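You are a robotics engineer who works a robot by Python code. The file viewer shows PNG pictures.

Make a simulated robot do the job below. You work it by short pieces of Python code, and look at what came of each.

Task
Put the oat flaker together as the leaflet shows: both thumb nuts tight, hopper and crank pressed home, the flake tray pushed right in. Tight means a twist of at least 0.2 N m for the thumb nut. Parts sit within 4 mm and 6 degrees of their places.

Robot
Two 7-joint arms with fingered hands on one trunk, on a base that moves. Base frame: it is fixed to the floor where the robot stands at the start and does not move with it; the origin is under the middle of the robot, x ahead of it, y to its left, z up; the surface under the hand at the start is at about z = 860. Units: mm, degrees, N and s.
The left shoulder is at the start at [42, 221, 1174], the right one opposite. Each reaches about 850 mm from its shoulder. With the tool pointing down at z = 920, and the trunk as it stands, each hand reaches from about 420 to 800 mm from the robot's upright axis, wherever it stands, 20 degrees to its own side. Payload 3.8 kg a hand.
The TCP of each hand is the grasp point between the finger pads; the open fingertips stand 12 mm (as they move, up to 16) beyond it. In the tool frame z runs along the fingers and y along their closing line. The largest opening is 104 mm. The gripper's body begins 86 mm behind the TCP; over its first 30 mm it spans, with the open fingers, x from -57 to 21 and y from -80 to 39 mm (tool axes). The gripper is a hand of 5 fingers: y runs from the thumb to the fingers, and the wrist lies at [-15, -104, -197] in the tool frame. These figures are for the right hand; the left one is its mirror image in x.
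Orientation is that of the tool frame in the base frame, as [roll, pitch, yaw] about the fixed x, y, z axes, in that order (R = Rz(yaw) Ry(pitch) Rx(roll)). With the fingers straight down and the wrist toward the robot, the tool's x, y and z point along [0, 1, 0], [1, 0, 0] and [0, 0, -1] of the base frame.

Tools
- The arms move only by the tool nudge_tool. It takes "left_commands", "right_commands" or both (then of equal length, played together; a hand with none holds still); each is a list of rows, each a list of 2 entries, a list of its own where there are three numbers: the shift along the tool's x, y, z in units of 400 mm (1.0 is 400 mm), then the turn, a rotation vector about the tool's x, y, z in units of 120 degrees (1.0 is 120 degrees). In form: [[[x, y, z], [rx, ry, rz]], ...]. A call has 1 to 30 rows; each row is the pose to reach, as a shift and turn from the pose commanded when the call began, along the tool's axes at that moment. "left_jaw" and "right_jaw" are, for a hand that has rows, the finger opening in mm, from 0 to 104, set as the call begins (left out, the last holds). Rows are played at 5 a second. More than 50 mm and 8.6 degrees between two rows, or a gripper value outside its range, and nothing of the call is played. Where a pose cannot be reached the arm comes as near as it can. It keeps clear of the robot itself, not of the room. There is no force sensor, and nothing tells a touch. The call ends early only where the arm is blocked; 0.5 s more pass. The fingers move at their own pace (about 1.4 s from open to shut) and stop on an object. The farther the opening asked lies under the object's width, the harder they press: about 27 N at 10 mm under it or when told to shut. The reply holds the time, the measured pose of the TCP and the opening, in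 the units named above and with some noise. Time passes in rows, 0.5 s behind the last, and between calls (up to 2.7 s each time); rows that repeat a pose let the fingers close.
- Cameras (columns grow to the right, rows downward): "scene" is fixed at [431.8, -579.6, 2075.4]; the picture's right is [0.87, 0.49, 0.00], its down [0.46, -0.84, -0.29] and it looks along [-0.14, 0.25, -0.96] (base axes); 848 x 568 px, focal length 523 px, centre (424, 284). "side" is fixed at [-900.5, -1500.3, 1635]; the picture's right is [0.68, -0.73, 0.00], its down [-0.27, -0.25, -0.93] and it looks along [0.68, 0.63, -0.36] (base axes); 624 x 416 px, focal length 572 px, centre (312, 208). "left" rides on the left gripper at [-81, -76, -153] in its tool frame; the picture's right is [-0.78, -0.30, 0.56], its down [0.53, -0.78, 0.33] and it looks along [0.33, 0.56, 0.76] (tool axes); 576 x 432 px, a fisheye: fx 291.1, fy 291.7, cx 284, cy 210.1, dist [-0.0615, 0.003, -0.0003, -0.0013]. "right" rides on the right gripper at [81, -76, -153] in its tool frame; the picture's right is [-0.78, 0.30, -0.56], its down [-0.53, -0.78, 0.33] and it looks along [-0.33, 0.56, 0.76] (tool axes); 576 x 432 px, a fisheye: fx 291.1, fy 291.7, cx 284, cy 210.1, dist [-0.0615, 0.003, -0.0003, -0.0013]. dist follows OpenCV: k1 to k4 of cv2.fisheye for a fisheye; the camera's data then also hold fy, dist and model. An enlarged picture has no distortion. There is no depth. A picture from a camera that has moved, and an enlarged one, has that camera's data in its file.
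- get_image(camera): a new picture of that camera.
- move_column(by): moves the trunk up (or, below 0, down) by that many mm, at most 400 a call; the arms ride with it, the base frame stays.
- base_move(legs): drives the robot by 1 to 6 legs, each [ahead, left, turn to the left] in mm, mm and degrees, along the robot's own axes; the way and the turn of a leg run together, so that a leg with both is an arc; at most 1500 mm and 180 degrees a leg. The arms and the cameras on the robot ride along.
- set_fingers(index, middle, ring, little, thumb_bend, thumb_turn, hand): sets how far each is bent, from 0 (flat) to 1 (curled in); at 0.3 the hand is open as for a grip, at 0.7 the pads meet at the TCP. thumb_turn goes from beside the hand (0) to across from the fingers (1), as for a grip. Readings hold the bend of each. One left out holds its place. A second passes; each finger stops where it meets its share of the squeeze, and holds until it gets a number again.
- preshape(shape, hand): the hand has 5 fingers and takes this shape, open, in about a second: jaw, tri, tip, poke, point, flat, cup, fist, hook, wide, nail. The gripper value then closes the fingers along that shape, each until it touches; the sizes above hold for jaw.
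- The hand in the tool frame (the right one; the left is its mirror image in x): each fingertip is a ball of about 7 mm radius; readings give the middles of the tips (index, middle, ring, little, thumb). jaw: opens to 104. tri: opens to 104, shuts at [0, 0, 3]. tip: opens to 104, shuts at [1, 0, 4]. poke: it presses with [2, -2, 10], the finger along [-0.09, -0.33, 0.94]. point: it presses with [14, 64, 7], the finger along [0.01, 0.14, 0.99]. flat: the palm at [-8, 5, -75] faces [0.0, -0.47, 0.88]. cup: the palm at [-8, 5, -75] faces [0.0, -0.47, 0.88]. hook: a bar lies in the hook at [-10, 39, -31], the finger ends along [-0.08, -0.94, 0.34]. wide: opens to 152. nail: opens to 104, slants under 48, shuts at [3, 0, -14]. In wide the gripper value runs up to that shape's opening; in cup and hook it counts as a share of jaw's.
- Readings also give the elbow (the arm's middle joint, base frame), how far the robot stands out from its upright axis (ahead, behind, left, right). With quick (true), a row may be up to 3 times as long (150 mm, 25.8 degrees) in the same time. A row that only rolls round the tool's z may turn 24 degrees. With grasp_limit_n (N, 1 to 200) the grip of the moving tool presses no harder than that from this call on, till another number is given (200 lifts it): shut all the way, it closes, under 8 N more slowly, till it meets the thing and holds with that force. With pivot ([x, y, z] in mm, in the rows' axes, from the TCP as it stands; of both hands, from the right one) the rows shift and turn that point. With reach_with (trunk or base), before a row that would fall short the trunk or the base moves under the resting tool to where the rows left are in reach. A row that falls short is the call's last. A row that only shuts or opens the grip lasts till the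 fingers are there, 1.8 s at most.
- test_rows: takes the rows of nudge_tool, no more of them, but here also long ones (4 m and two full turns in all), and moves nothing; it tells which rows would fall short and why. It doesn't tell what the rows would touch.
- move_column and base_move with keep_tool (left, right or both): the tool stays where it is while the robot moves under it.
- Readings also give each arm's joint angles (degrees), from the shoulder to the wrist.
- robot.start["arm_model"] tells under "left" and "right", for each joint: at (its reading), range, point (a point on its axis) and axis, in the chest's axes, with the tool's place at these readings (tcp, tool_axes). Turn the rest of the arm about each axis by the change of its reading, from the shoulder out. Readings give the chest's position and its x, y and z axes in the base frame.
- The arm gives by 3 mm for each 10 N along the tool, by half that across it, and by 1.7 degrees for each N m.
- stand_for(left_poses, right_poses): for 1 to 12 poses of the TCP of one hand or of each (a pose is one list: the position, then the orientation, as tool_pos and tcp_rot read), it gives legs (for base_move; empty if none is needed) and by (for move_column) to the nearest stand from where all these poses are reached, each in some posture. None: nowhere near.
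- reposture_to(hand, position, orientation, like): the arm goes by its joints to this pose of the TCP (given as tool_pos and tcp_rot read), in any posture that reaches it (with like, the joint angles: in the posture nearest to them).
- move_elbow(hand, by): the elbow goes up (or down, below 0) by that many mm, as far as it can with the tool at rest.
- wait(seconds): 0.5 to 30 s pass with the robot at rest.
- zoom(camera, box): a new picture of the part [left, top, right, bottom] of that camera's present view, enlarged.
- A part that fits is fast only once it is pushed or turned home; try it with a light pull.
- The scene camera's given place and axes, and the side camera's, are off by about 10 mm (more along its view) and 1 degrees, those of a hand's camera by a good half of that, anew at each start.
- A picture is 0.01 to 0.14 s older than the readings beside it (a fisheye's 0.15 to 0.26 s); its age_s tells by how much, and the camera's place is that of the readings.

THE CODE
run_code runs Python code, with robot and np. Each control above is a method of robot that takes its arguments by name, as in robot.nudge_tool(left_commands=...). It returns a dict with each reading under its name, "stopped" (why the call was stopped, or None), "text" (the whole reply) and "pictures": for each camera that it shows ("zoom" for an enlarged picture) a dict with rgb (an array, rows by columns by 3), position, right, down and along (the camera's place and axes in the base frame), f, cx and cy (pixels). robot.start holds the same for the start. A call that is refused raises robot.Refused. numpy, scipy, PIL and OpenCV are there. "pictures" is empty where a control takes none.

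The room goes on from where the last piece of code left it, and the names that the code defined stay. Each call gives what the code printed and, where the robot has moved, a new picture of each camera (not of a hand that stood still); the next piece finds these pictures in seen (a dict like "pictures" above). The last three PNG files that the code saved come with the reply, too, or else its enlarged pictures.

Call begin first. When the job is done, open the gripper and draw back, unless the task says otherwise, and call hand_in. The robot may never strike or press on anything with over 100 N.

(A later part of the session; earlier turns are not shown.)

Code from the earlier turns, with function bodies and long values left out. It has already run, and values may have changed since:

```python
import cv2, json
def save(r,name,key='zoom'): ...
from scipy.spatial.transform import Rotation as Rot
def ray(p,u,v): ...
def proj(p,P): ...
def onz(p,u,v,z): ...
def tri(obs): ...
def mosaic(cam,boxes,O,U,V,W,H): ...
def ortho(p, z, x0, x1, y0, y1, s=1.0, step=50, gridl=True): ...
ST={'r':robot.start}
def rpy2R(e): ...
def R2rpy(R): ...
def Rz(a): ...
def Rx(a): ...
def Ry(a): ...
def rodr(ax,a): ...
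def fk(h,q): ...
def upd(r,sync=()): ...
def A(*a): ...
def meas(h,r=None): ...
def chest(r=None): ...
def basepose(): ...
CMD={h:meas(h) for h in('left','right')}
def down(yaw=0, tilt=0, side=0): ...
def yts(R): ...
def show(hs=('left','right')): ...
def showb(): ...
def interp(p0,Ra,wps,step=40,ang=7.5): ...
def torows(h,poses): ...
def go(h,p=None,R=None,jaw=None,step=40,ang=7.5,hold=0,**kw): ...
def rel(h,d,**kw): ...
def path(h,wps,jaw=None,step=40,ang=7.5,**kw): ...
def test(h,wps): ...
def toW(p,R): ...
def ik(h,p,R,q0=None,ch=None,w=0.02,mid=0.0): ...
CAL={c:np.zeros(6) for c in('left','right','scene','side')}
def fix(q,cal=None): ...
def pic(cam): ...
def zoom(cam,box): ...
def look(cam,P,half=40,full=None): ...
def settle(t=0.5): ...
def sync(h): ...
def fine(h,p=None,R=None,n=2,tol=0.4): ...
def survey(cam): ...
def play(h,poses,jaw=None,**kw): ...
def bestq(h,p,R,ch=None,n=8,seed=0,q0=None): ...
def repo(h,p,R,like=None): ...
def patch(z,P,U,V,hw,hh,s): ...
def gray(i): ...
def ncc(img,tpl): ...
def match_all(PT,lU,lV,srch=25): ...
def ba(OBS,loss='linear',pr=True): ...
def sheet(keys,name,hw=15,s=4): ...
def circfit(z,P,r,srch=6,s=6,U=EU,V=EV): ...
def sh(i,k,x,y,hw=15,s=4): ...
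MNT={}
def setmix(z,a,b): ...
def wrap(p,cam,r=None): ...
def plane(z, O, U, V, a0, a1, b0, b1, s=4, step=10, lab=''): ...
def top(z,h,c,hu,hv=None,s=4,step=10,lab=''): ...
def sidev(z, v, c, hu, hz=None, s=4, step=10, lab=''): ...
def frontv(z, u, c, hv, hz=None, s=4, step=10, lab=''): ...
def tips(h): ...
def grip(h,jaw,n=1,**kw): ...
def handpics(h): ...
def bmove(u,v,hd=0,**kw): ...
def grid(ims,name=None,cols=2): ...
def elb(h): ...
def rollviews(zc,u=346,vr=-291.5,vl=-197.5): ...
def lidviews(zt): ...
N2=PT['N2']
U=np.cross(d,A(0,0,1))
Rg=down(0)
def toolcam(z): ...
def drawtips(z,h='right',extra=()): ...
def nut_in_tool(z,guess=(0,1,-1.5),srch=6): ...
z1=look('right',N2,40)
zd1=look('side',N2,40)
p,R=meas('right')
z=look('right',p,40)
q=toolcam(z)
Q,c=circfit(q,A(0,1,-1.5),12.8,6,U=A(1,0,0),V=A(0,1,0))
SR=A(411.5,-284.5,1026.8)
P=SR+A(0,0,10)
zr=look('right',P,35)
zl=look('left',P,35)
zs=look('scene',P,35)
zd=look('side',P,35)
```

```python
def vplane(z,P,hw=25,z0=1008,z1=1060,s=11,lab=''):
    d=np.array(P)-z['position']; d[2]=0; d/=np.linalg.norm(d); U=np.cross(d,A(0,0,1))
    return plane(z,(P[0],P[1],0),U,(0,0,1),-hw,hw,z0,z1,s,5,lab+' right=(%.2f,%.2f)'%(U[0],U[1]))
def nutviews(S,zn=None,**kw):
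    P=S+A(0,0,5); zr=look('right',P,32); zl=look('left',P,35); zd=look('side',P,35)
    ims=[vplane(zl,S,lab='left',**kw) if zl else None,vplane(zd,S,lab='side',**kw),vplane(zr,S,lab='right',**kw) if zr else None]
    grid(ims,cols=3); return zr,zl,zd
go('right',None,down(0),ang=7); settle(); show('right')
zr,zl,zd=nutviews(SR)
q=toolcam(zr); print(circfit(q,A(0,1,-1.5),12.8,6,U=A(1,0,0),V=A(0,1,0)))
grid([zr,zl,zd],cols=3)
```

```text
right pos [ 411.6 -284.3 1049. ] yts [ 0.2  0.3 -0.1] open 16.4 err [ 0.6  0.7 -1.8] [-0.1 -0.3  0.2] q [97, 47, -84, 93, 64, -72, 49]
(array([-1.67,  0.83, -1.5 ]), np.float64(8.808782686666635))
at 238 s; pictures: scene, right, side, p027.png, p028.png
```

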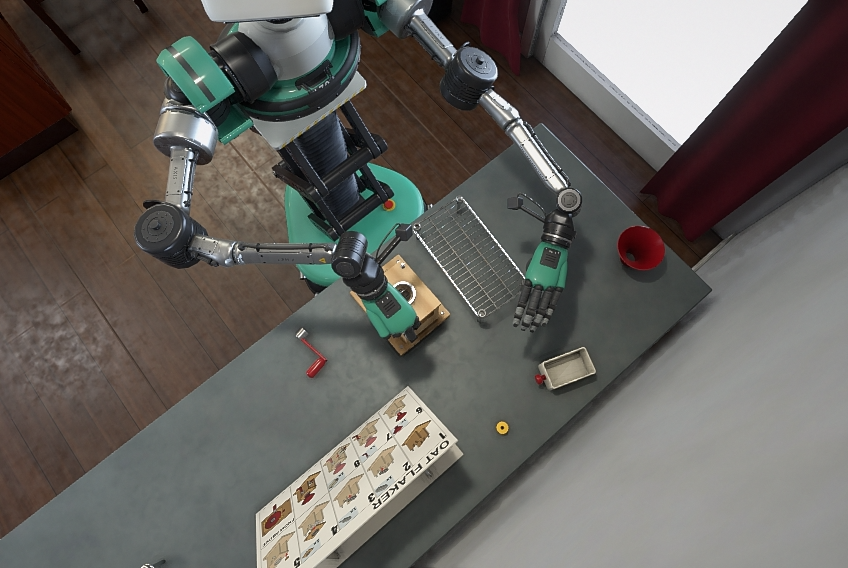

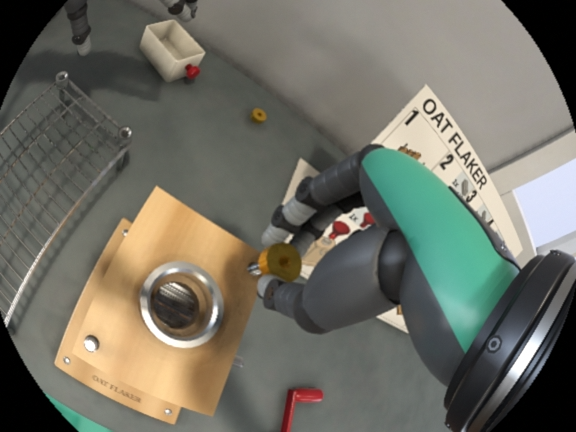

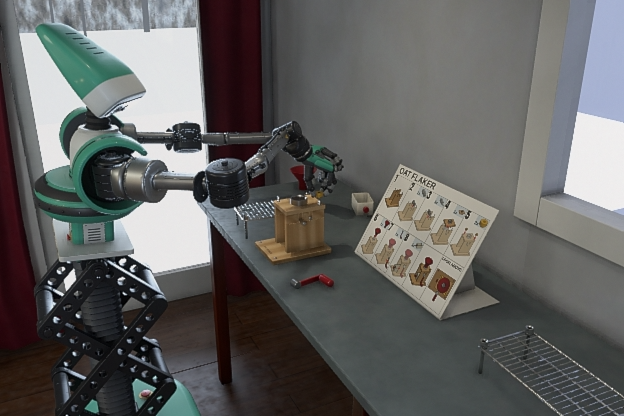

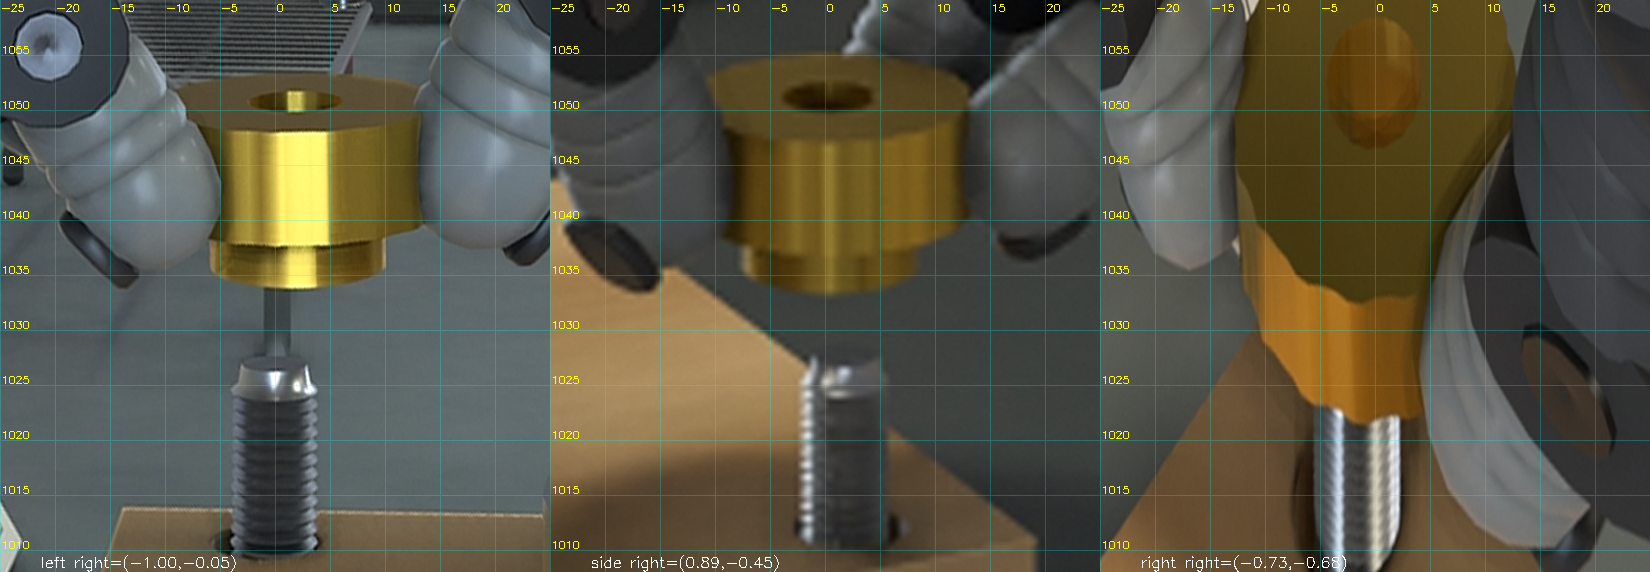

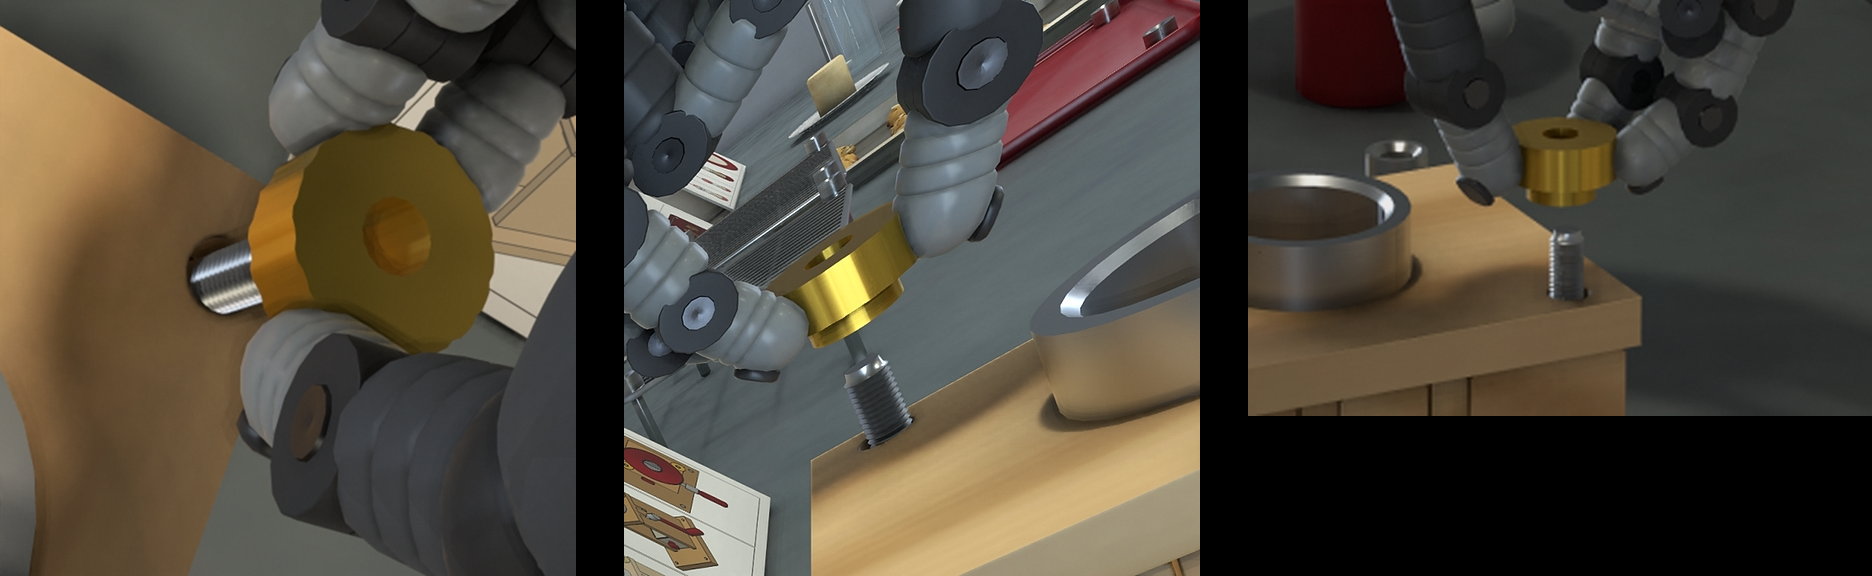

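```python
def pivot(h,loc,dR,d=(0,0,0),**kw):
    p,R=CMD[h]; c=p+R@np.array(loc,float); R2=dR@R
    return go(h,c+np.array(d,float)-R2@np.array(loc,float),R2,**kw)
pivot('right',(-2,0,13.5),Rx(3),(2.1,1.0,-6),step=2,hold=1); show('right')
zr,zl,zd=nutviews(SR)
```

```text
right pos [ 412.7 -284.2 1043.4] yts [ 0.2 -0.   2.7] open 16.5 err [-0.4  0.6 -1.5] [-0.3 -0.   0.2] q [95, 48, -83, 93, 65, -70, 49]
at 239 s; pictures: scene, right, side, p029.png
```

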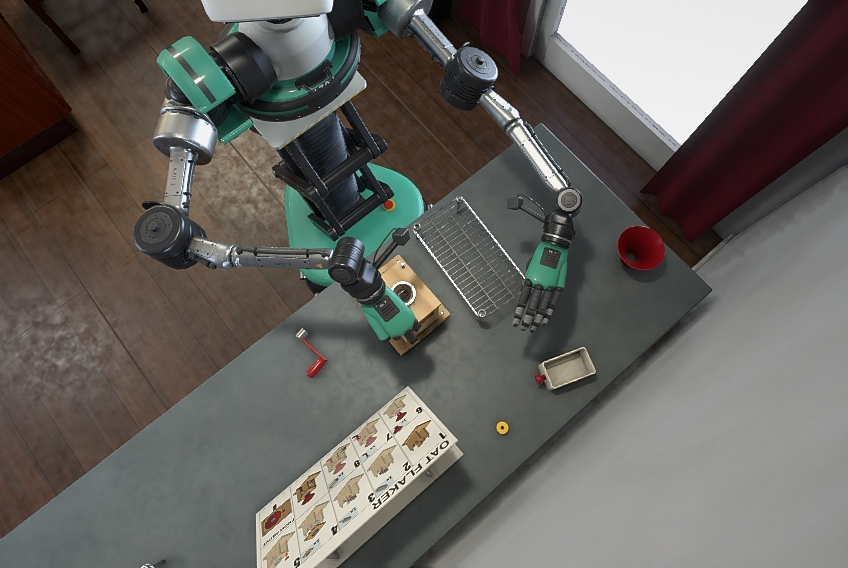

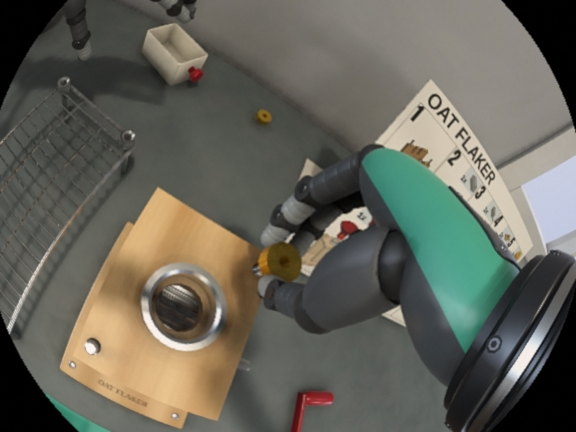

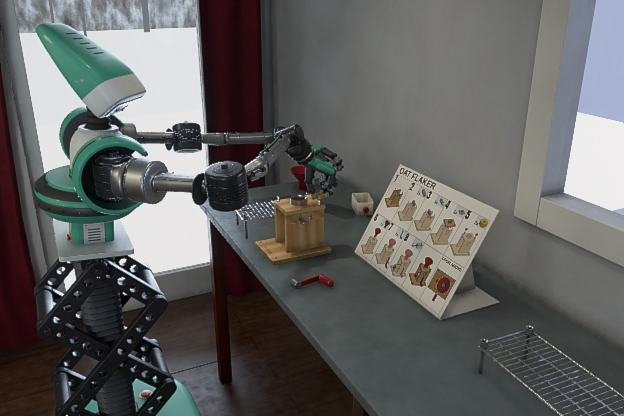

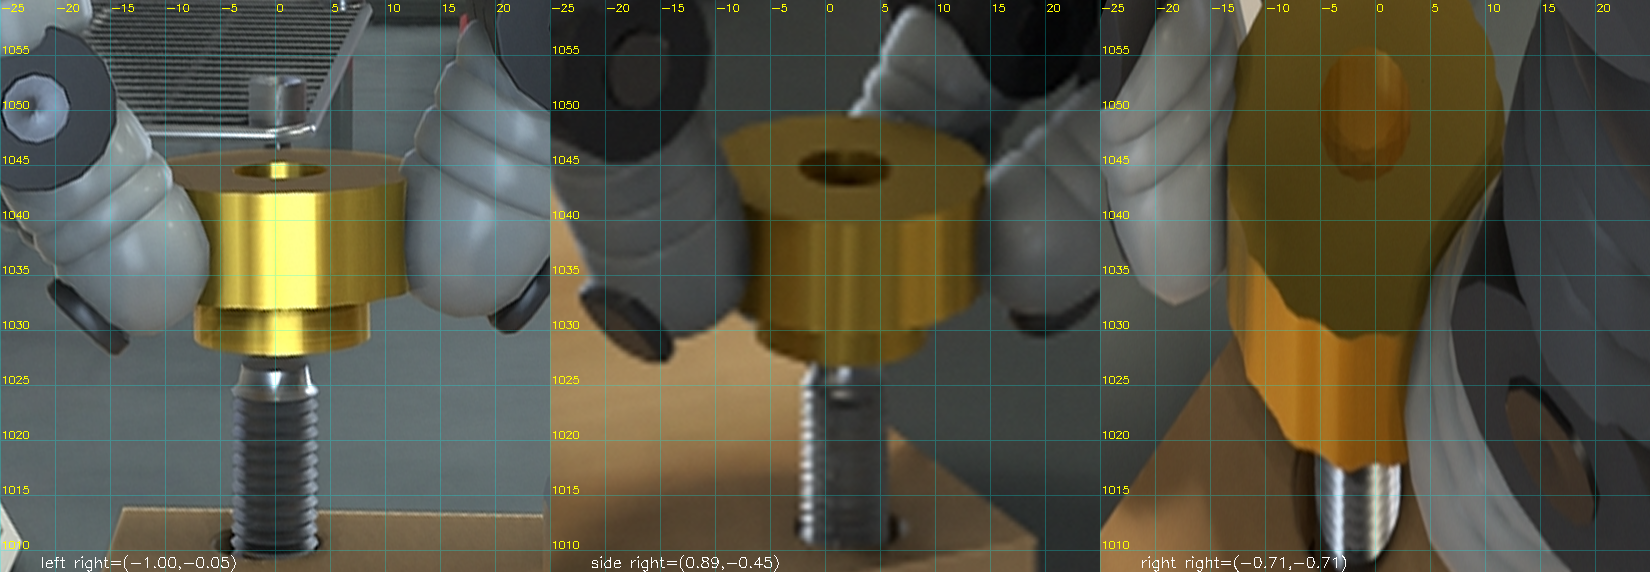

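```python
rel('right',(0.6,0.6,0),hold=1); rel('right',(0,0,-6.5),step=1.3,hold=1); show('right'); tips('right')
zr,zl,zd=nutviews(SR)
```

```text
right pos [ 413.9 -281.6 1036.8] yts [ 0.2 -0.   2.6] open 17.3 err [ 0.2  2.5 -1.6] [-0.4 -0.   0.2] q [95, 48, -83, 93, 64, -69, 49]
right tri open 17.3 bend [0.65, 0.63, 1.0, 1.0, 0.62, 1.0] tips [[8.5, 13.0, 3.9], [-9.4, 15.4, 3.7], [-25.0, -3.5, -65.6], [-37.2, -5.2, -70.7], [0.2, -18.0, 2.8]]
at 241 s; pictures: scene, right, side, p030.png
```

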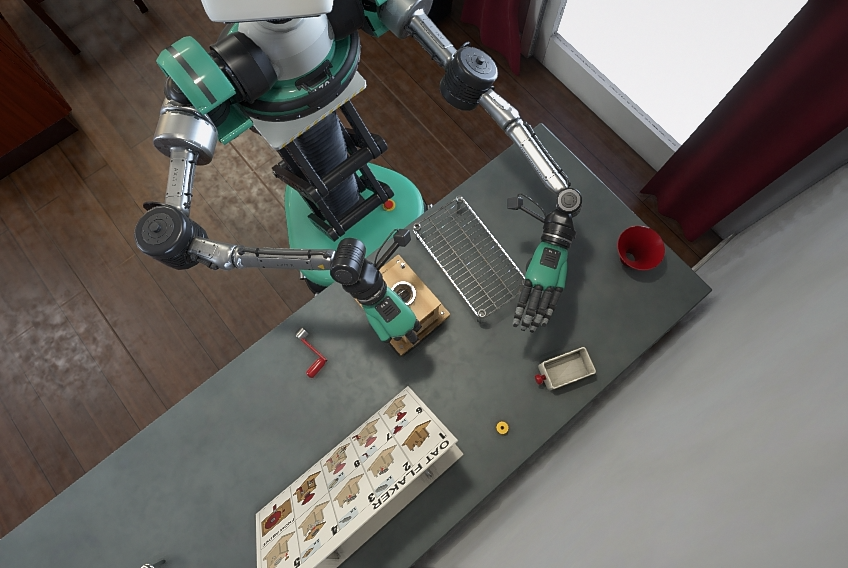

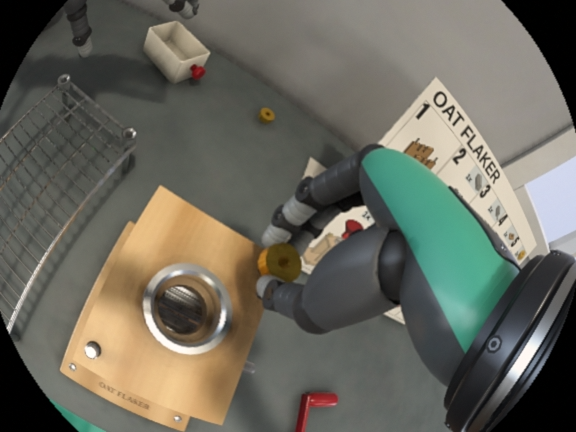

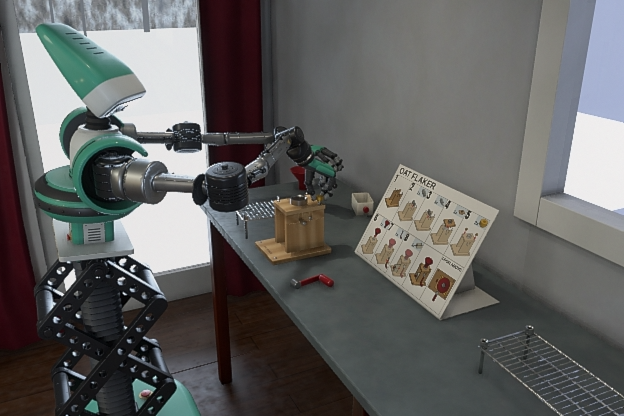

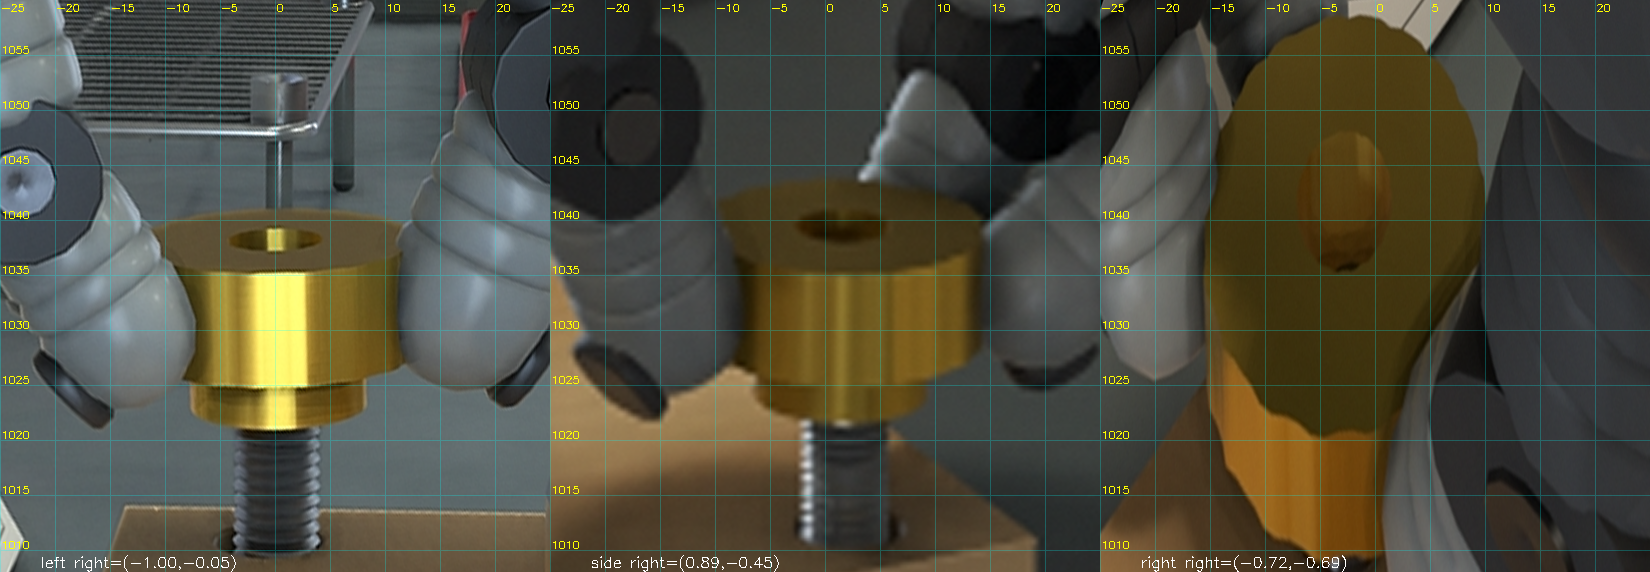

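```python
rel('right',(0,-0.7,-3),step=1,hold=1); show('right'); tips('right')
zr,zl,zd=nutviews(SR)
```

```text
right pos [ 415.  -284.6 1034.7] yts [ 0.2 -0.   2.6] open 17.3 err [ 1.3  0.2 -0.7] [-0.4 -0.   0.2] q [94, 48, -83, 93, 64, -69, 49]
right tri open 17.3 bend [0.65, 0.63, 1.0, 1.0, 0.62, 1.0] tips [[8.5, 13.0, 3.9], [-9.4, 15.4, 3.7], [-25.0, -3.5, -65.6], [-37.2, -5.2, -70.7], [0.2, -18.0, 2.8]]
at 242 s; pictures: scene, right, side, p031.png
```

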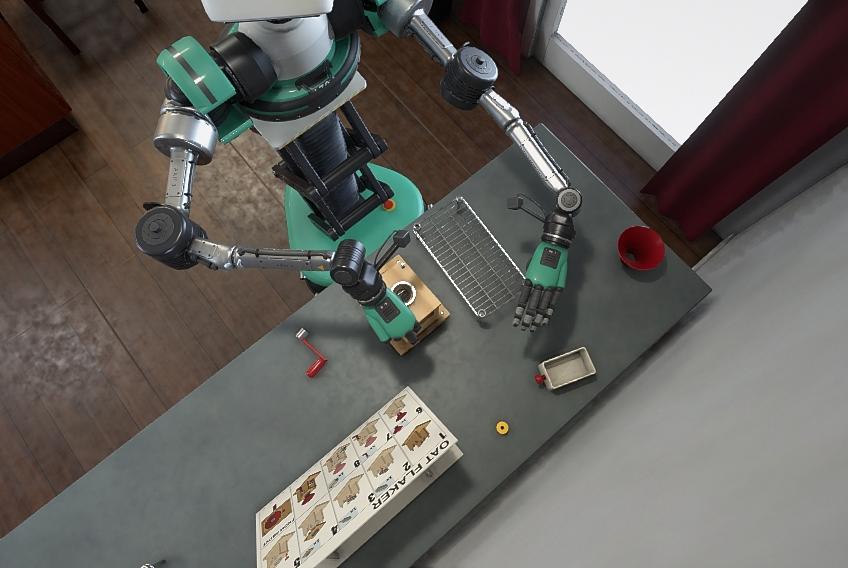

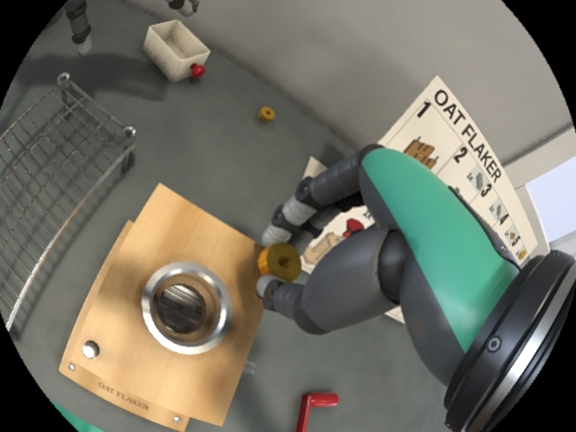

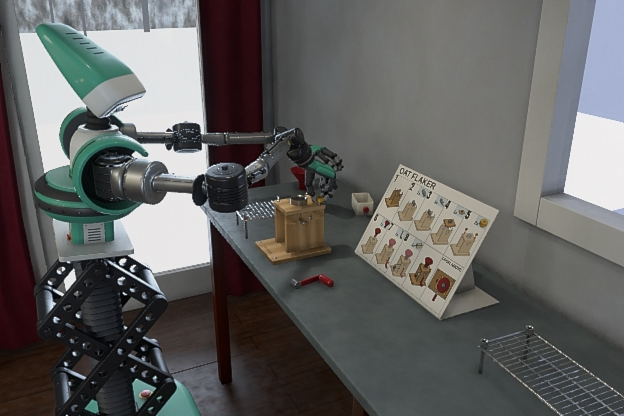

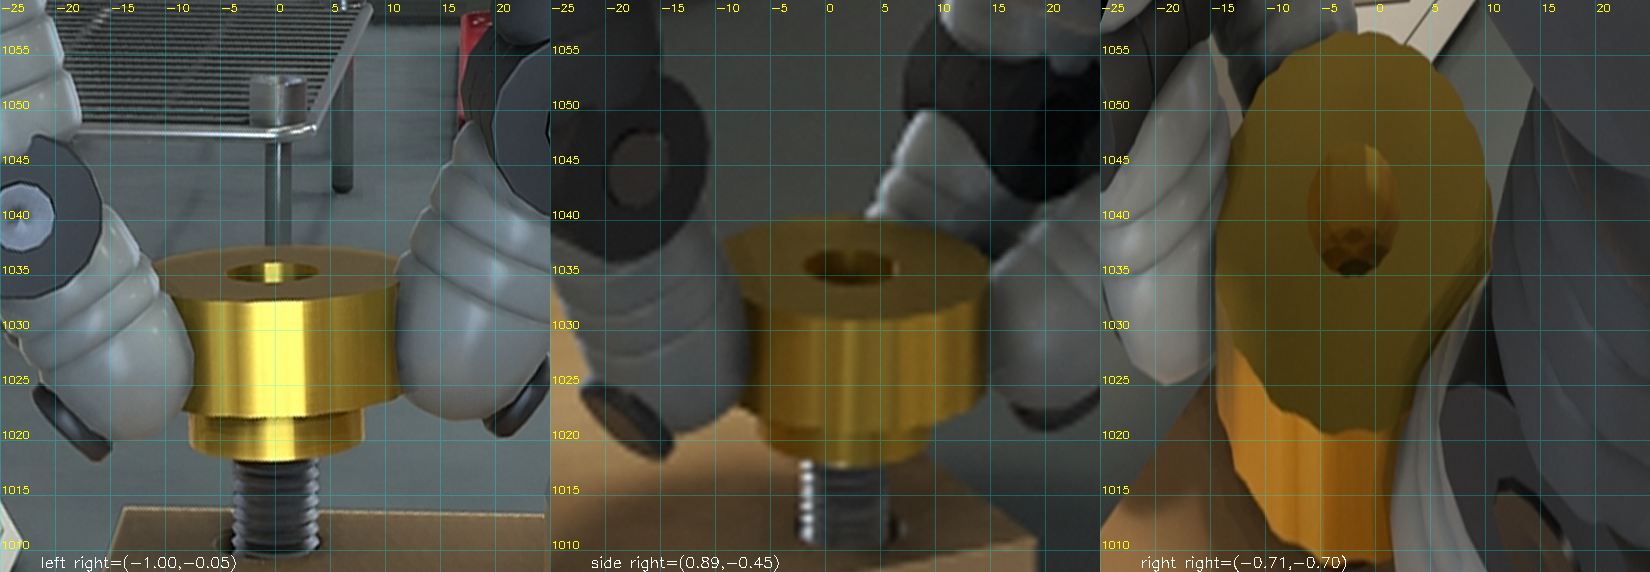

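```python
rel('right',(0,0,-4),step=1,hold=1); show('right'); tips('right')
zr,zl,zd=nutviews(SR,z0=1003,z1=1050)
```

```text
right pos [ 414.2 -283.7 1030.4] yts [0.2 0.1 2.6] open 16.9 err [ 0.5  1.1 -1. ] [-0.4 -0.1  0.2] q [94, 48, -83, 93, 64, -68, 50]
right tri open 16.9 bend [0.65, 0.64, 1.0, 1.0, 0.62, 1.0] tips [[8.5, 13.0, 3.9], [-9.4, 15.4, 3.7], [-25.0, -3.5, -65.6], [-37.2, -5.2, -70.7], [0.2, -18.0, 2.8]]
at 244 s; pictures: scene, right, side, p032.png
```

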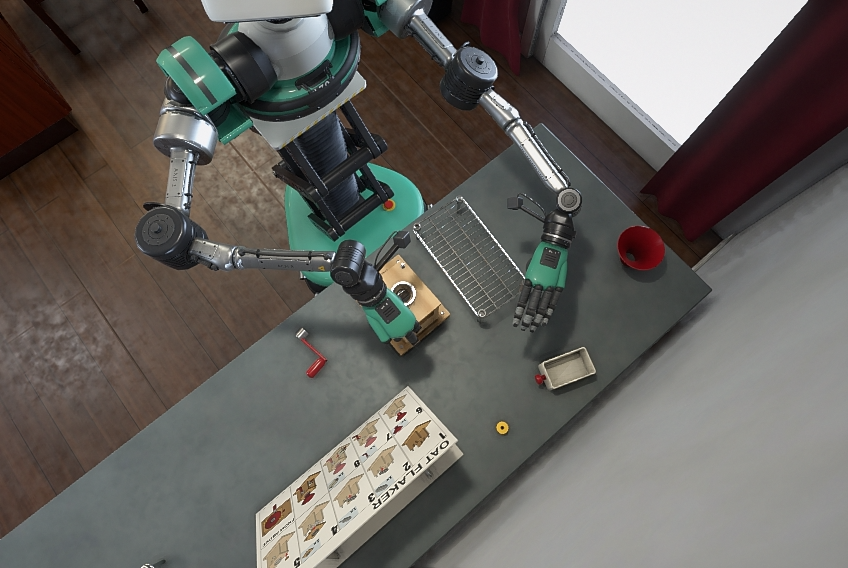

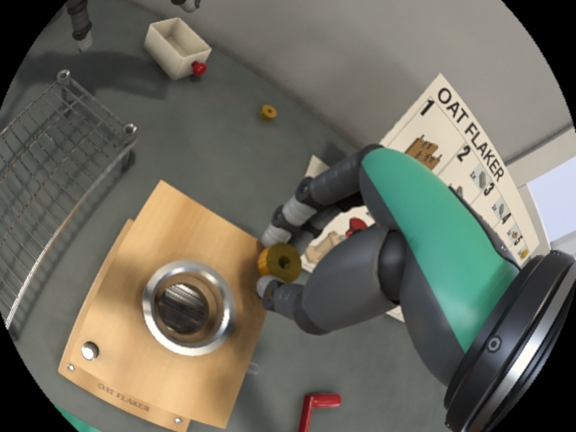

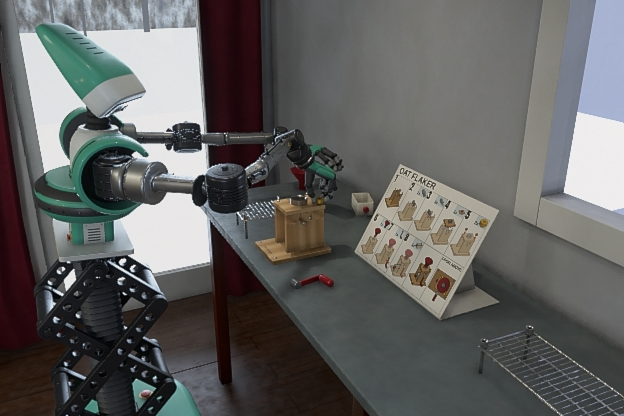

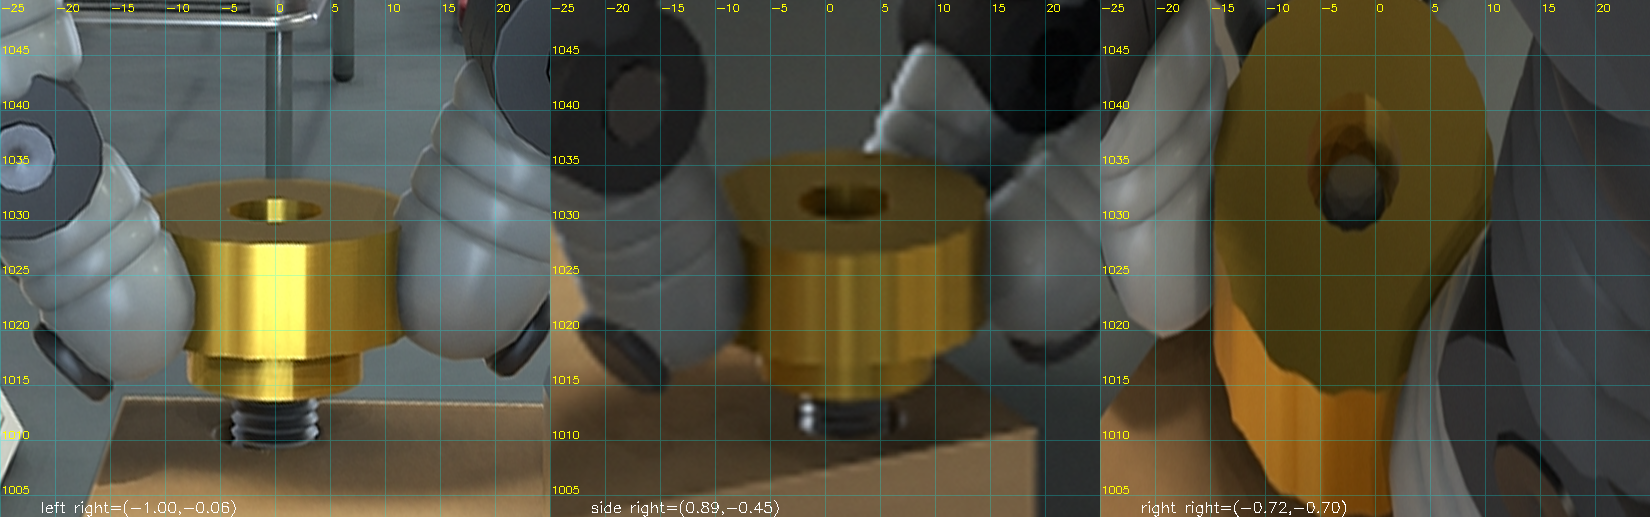

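```python
rel('right',(0,0,-3),step=1,hold=1); show('right'); tips('right')
zr,zl,zd=nutviews(SR,z0=1003,z1=1050)
```

```text
right pos [ 413.  -284.6 1029. ] yts [ 0.2 -0.2  3. ] open 16.9 err [-0.7  0.2  0.6] [-0.   0.2  0.2] q [94, 48, -83, 93, 64, -68, 49]
right tri open 16.9 bend [0.66, 0.65, 1.0, 1.0, 0.62, 1.0] tips [[9.1, 12.6, 4.0], [-9.7, 15.3, 3.0], [-25.0, -3.5, -65.6], [-37.2, -5.2, -70.7], [0.2, -18.0, 2.8]]
at 245 s; pictures: scene, side, p033.png
```

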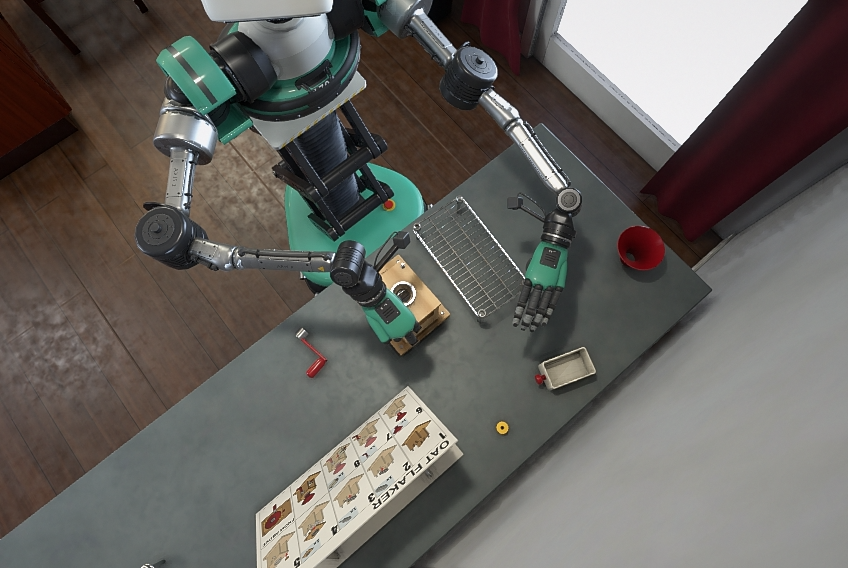

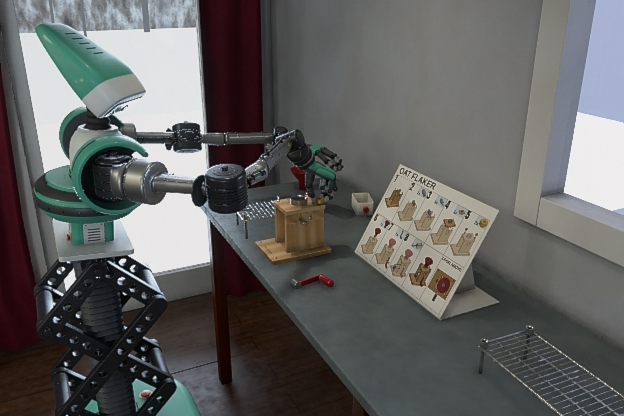

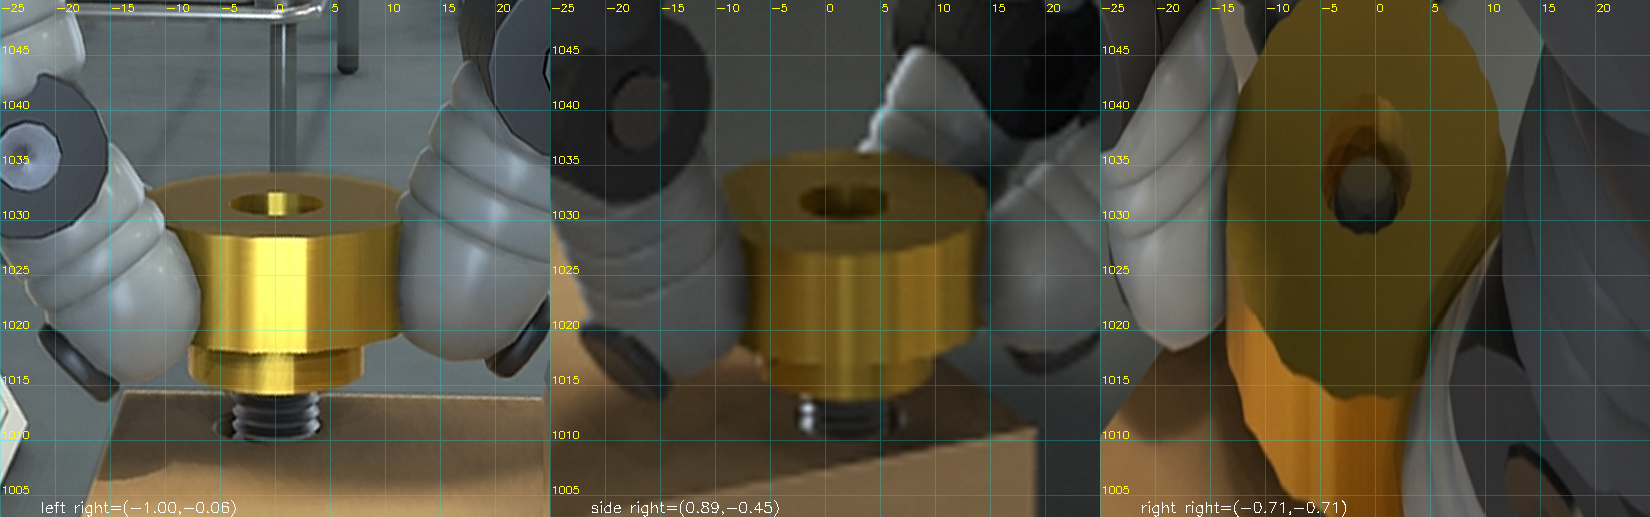

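```python
def turn(h,dth,dz=0,loc=(-1.2,0,3),ang=7,hold=1,jaw=None,**kw):
    p,R=CMD[h]; loc=np.array(loc,float); c=p+R@loc; n=int(np.ceil(abs(dth)/ang)); ps=[]
    for i in range(1,n+1):
        R2=Rz(dth*i/n)@R; ps.append((c+A(0,0,dz*i/n)-R2@loc,R2))
    return play(h,ps+[ps[-1]]*hold,jaw,**kw)
rel('right',(0,0,1))
turn('right',-80,-0.3); show('right'); tips('right')
zr,zl,zd=nutviews(SR,z0=1003,z1=1050)
```

```text
right pos [ 414.1 -285.6 1027.8] yts [-80.1   0.2   3.2] open 17.2 err [-0.6  0.1 -1.3] [-0.2 -0.2 -0.1] q [97, 22, -87, 67, 56, -112, 120]
right tri open 17.2 bend [0.65, 0.64, 1.0, 1.0, 0.63, 1.0] tips [[9.1, 13.9, 4.6], [-9.5, 16.1, 3.2], [-25.0, -3.5, -65.6], [-37.2, -5.2, -70.7], [-0.9, -16.6, 3.1]]
at 248 s; pictures: scene, right, side, p034.png
```

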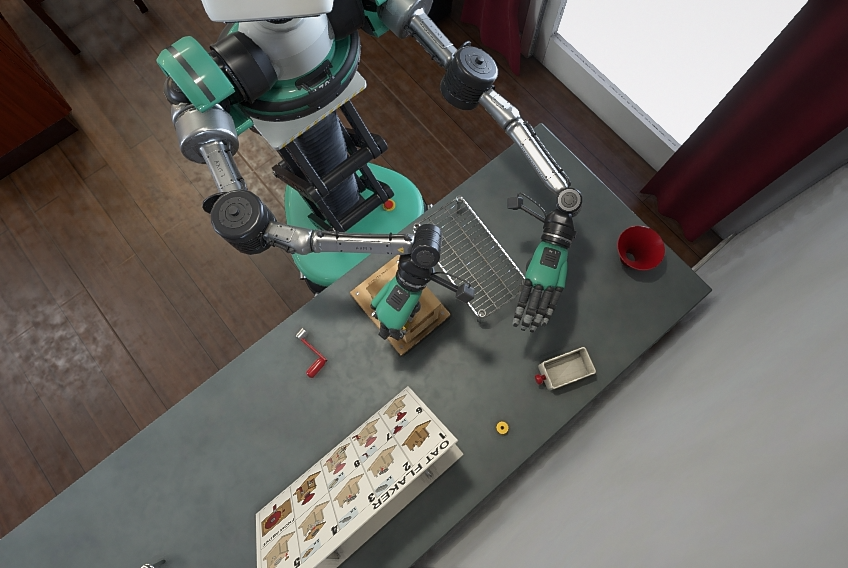

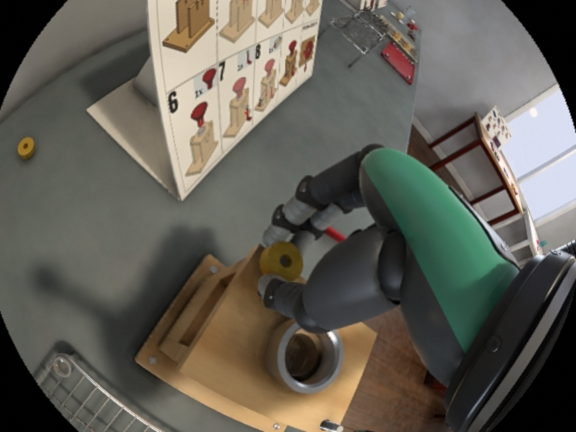

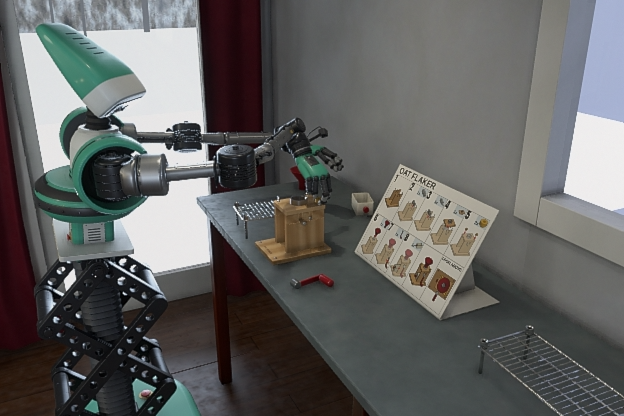

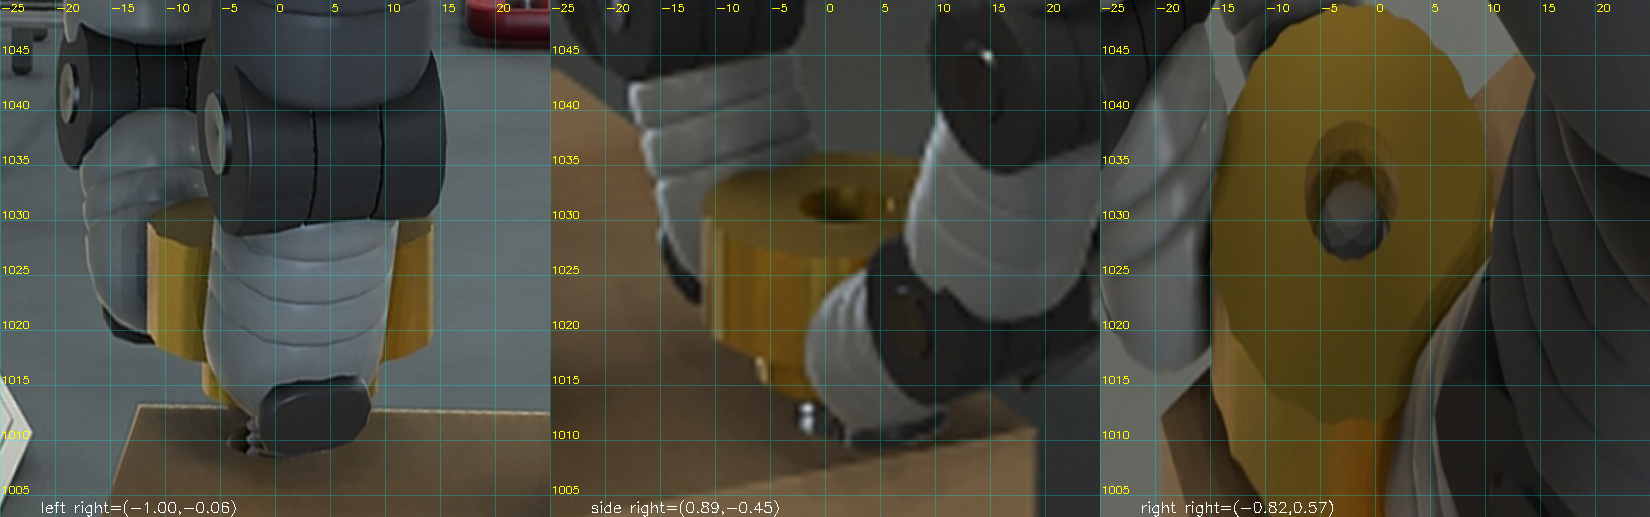

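```python
p,R=CMD['right']; NC=p+R@A(-1.2,0,3); print(NC)
LOC=A(-0.7,0.3,0)
def at(c,yaw,z): 
    R=down(yaw); q=A(c[0],c[1],z)-R@LOC; return q,R
def nuttop(S):
    zd=look('side',S,30); best=None
    d=np.array(S)-zd['position']; d[2]=0; d/=np.linalg.norm(d); U=np.cross(d,A(0,0,1))
    return vplane(zd,S,20,1005,1040,10,'')
def stroke(c,S,zc,y0=80,y1=-80,jaw=10,dz=-0.55,op=33):
    grip('right',op,2); p,R=CMD['right']; y=yts(R)[0]
    go('right',p+A(0,0,18),R,step=9)
    ps=[at(c,a,zc+18) for a in np.linspace(y,-10,max(2,int(abs(y+10)/20)+2))]
    play('right',interp(*CMD['right'],[ps[0]])+ps[1:]); im=nuttop(S)
    ps=[at(c,a,zc+18) for a in np.linspace(-10,y0,max(2,int(abs(y0+10)/20)+2))][1:]
    play('right',ps+[ps[-1]]); go('right',*at(c,y0,zc),step=6,hold=1); e0=meas('right')[0]-CMD['right'][0]
    grip('right',jaw,2); o=ST['r']['right_opening']
    ok=turn('right',y1-y0,dz,loc=LOC,ang=7)
    p,R=meas('right'); print('stroke z',zc,'err at grip',e0.round(1),'open',o,ST['r']['right_opening'],'end err',(p-CMD['right'][0]).round(1),'lag',round(yts(R)[0]-y1,2),'ok',ok,'q',np.round(ST['r']['right_joint angles']).astype(int).tolist())
    return im
ims=[stroke(NC,SR,1031.0),stroke(NC,SR,1030.5)]
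grid(ims,cols=2)
zr,zl,zd=nutviews(SR,z0=1003,z1=1050)
```

```text
[ 413.7  -285.85 1026.03]
stroke z 1031.0 err at grip [ 0.9  1.5 -1.3] open 17.5 18.2 end err [-1.2  0.2 -0. ] lag 0.3 ok True q [100, 20, -93, 64, 63, -111, 118]
stroke z 1030.5 err at grip [-0.3  1.2 -1. ] open 18.5 18.6 end err [-0.1  1.9 -1.5] lag -0.1 ok True q [102, 19, -96, 63, 66, -109, 118]
at 275 s; pictures: scene, right, side, p035.png, p036.png
```

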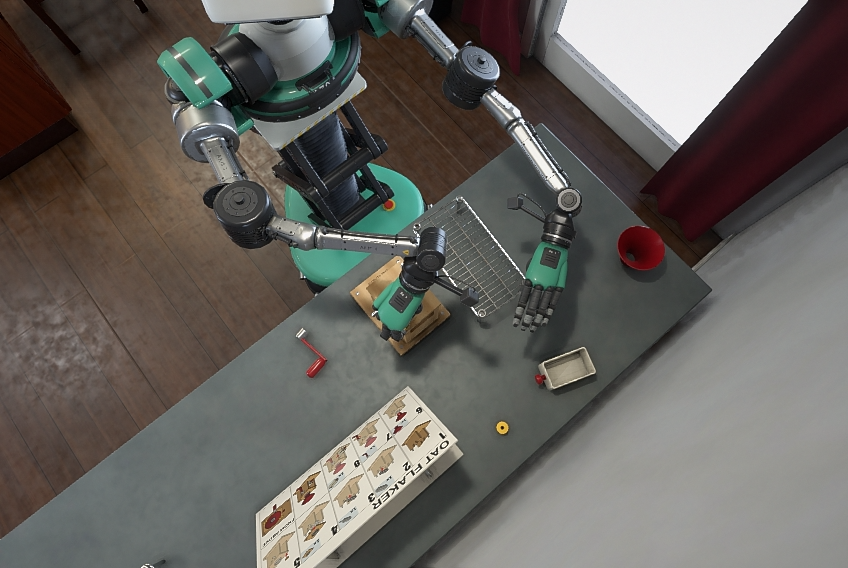

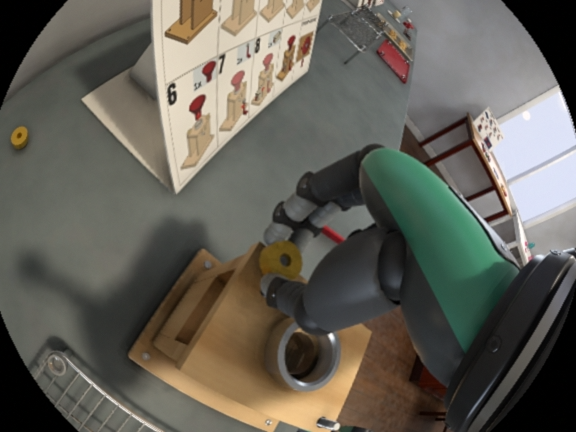

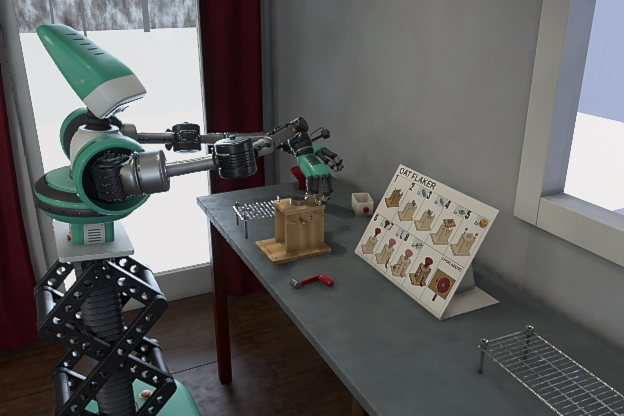

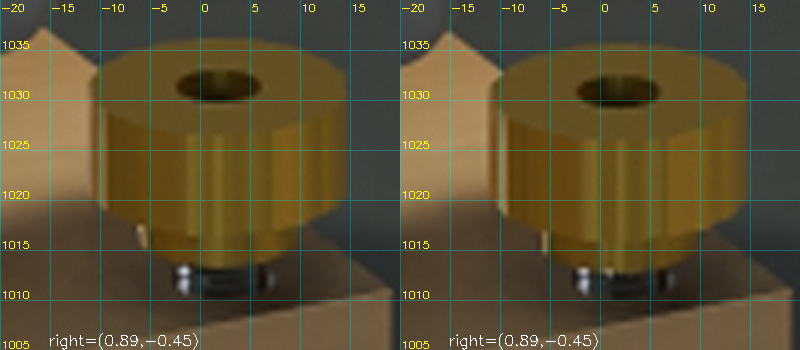

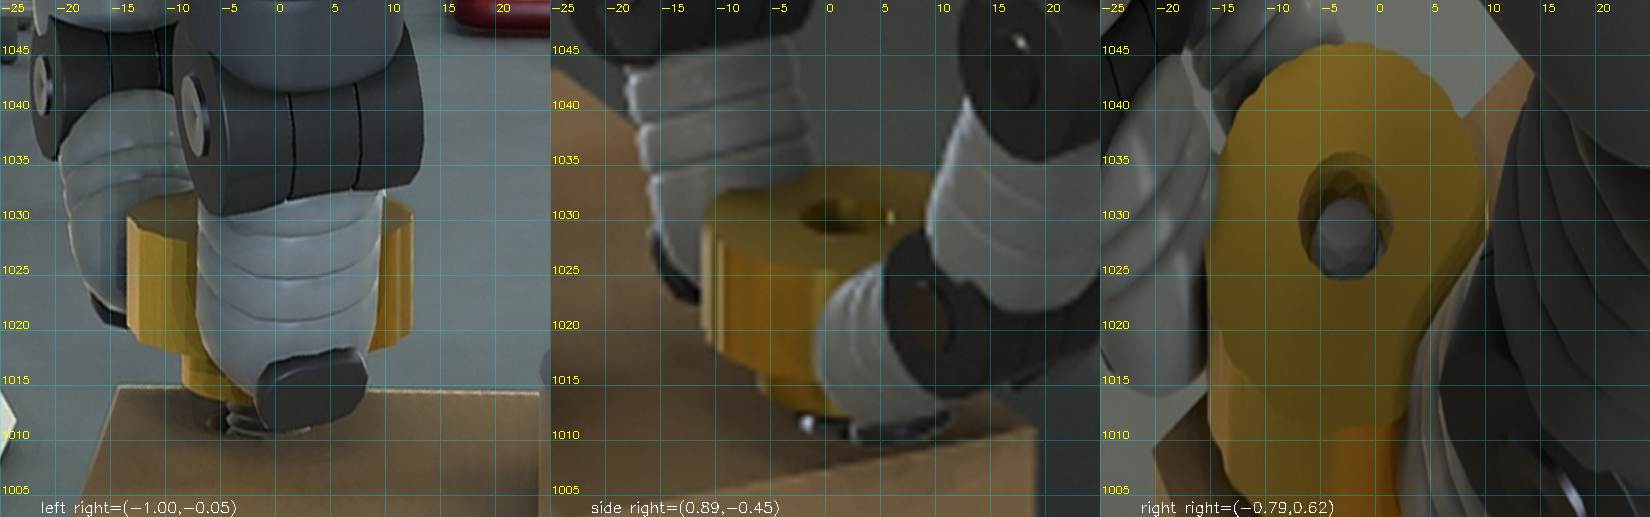

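```python
ims=[stroke(NC,SR,1029.9-0.55*i) for i in range(5)]
ims.append(nuttop(SR))
grid(ims,cols=3)
```

```text
stroke z 1029.9 err at grip [ 1.   1.5 -0.7] open 17.9 17.3 end err [-1.6  1.6 -0.7] lag -0.1 ok True q [103, 20, -98, 64, 67, -108, 119]
stroke z 1029.3500000000001 err at grip [ 0.5  1.9 -1.5] open 17.4 17.2 end err [-2.3  0.6 -0.4] lag 0.1 ok True q [103, 20, -97, 64, 67, -109, 119]
stroke z 1028.8000000000002 err at grip [ 0.6  0.6 -0.5] open 19.1 18.4 end err [-1.1  1.6 -2.1] lag -0.0 ok True q [102, 20, -96, 63, 66, -109, 119]
stroke z 1028.25 err at grip [ 0.9  1.2 -1.8] open 20.3 18.7 end err [-2.3  0.5 -0.5] lag 0.3 ok True q [102, 20, -96, 64, 66, -109, 119]
stroke z 1027.7 err at grip [ 1.1  0.9 -1.2] open 19.8 19.5 end err [-1.9  1.4 -1.2] lag -0.2 ok True q [103, 19, -99, 63, 68, -108, 119]
at 341 s; pictures: scene, side, p037.png
```

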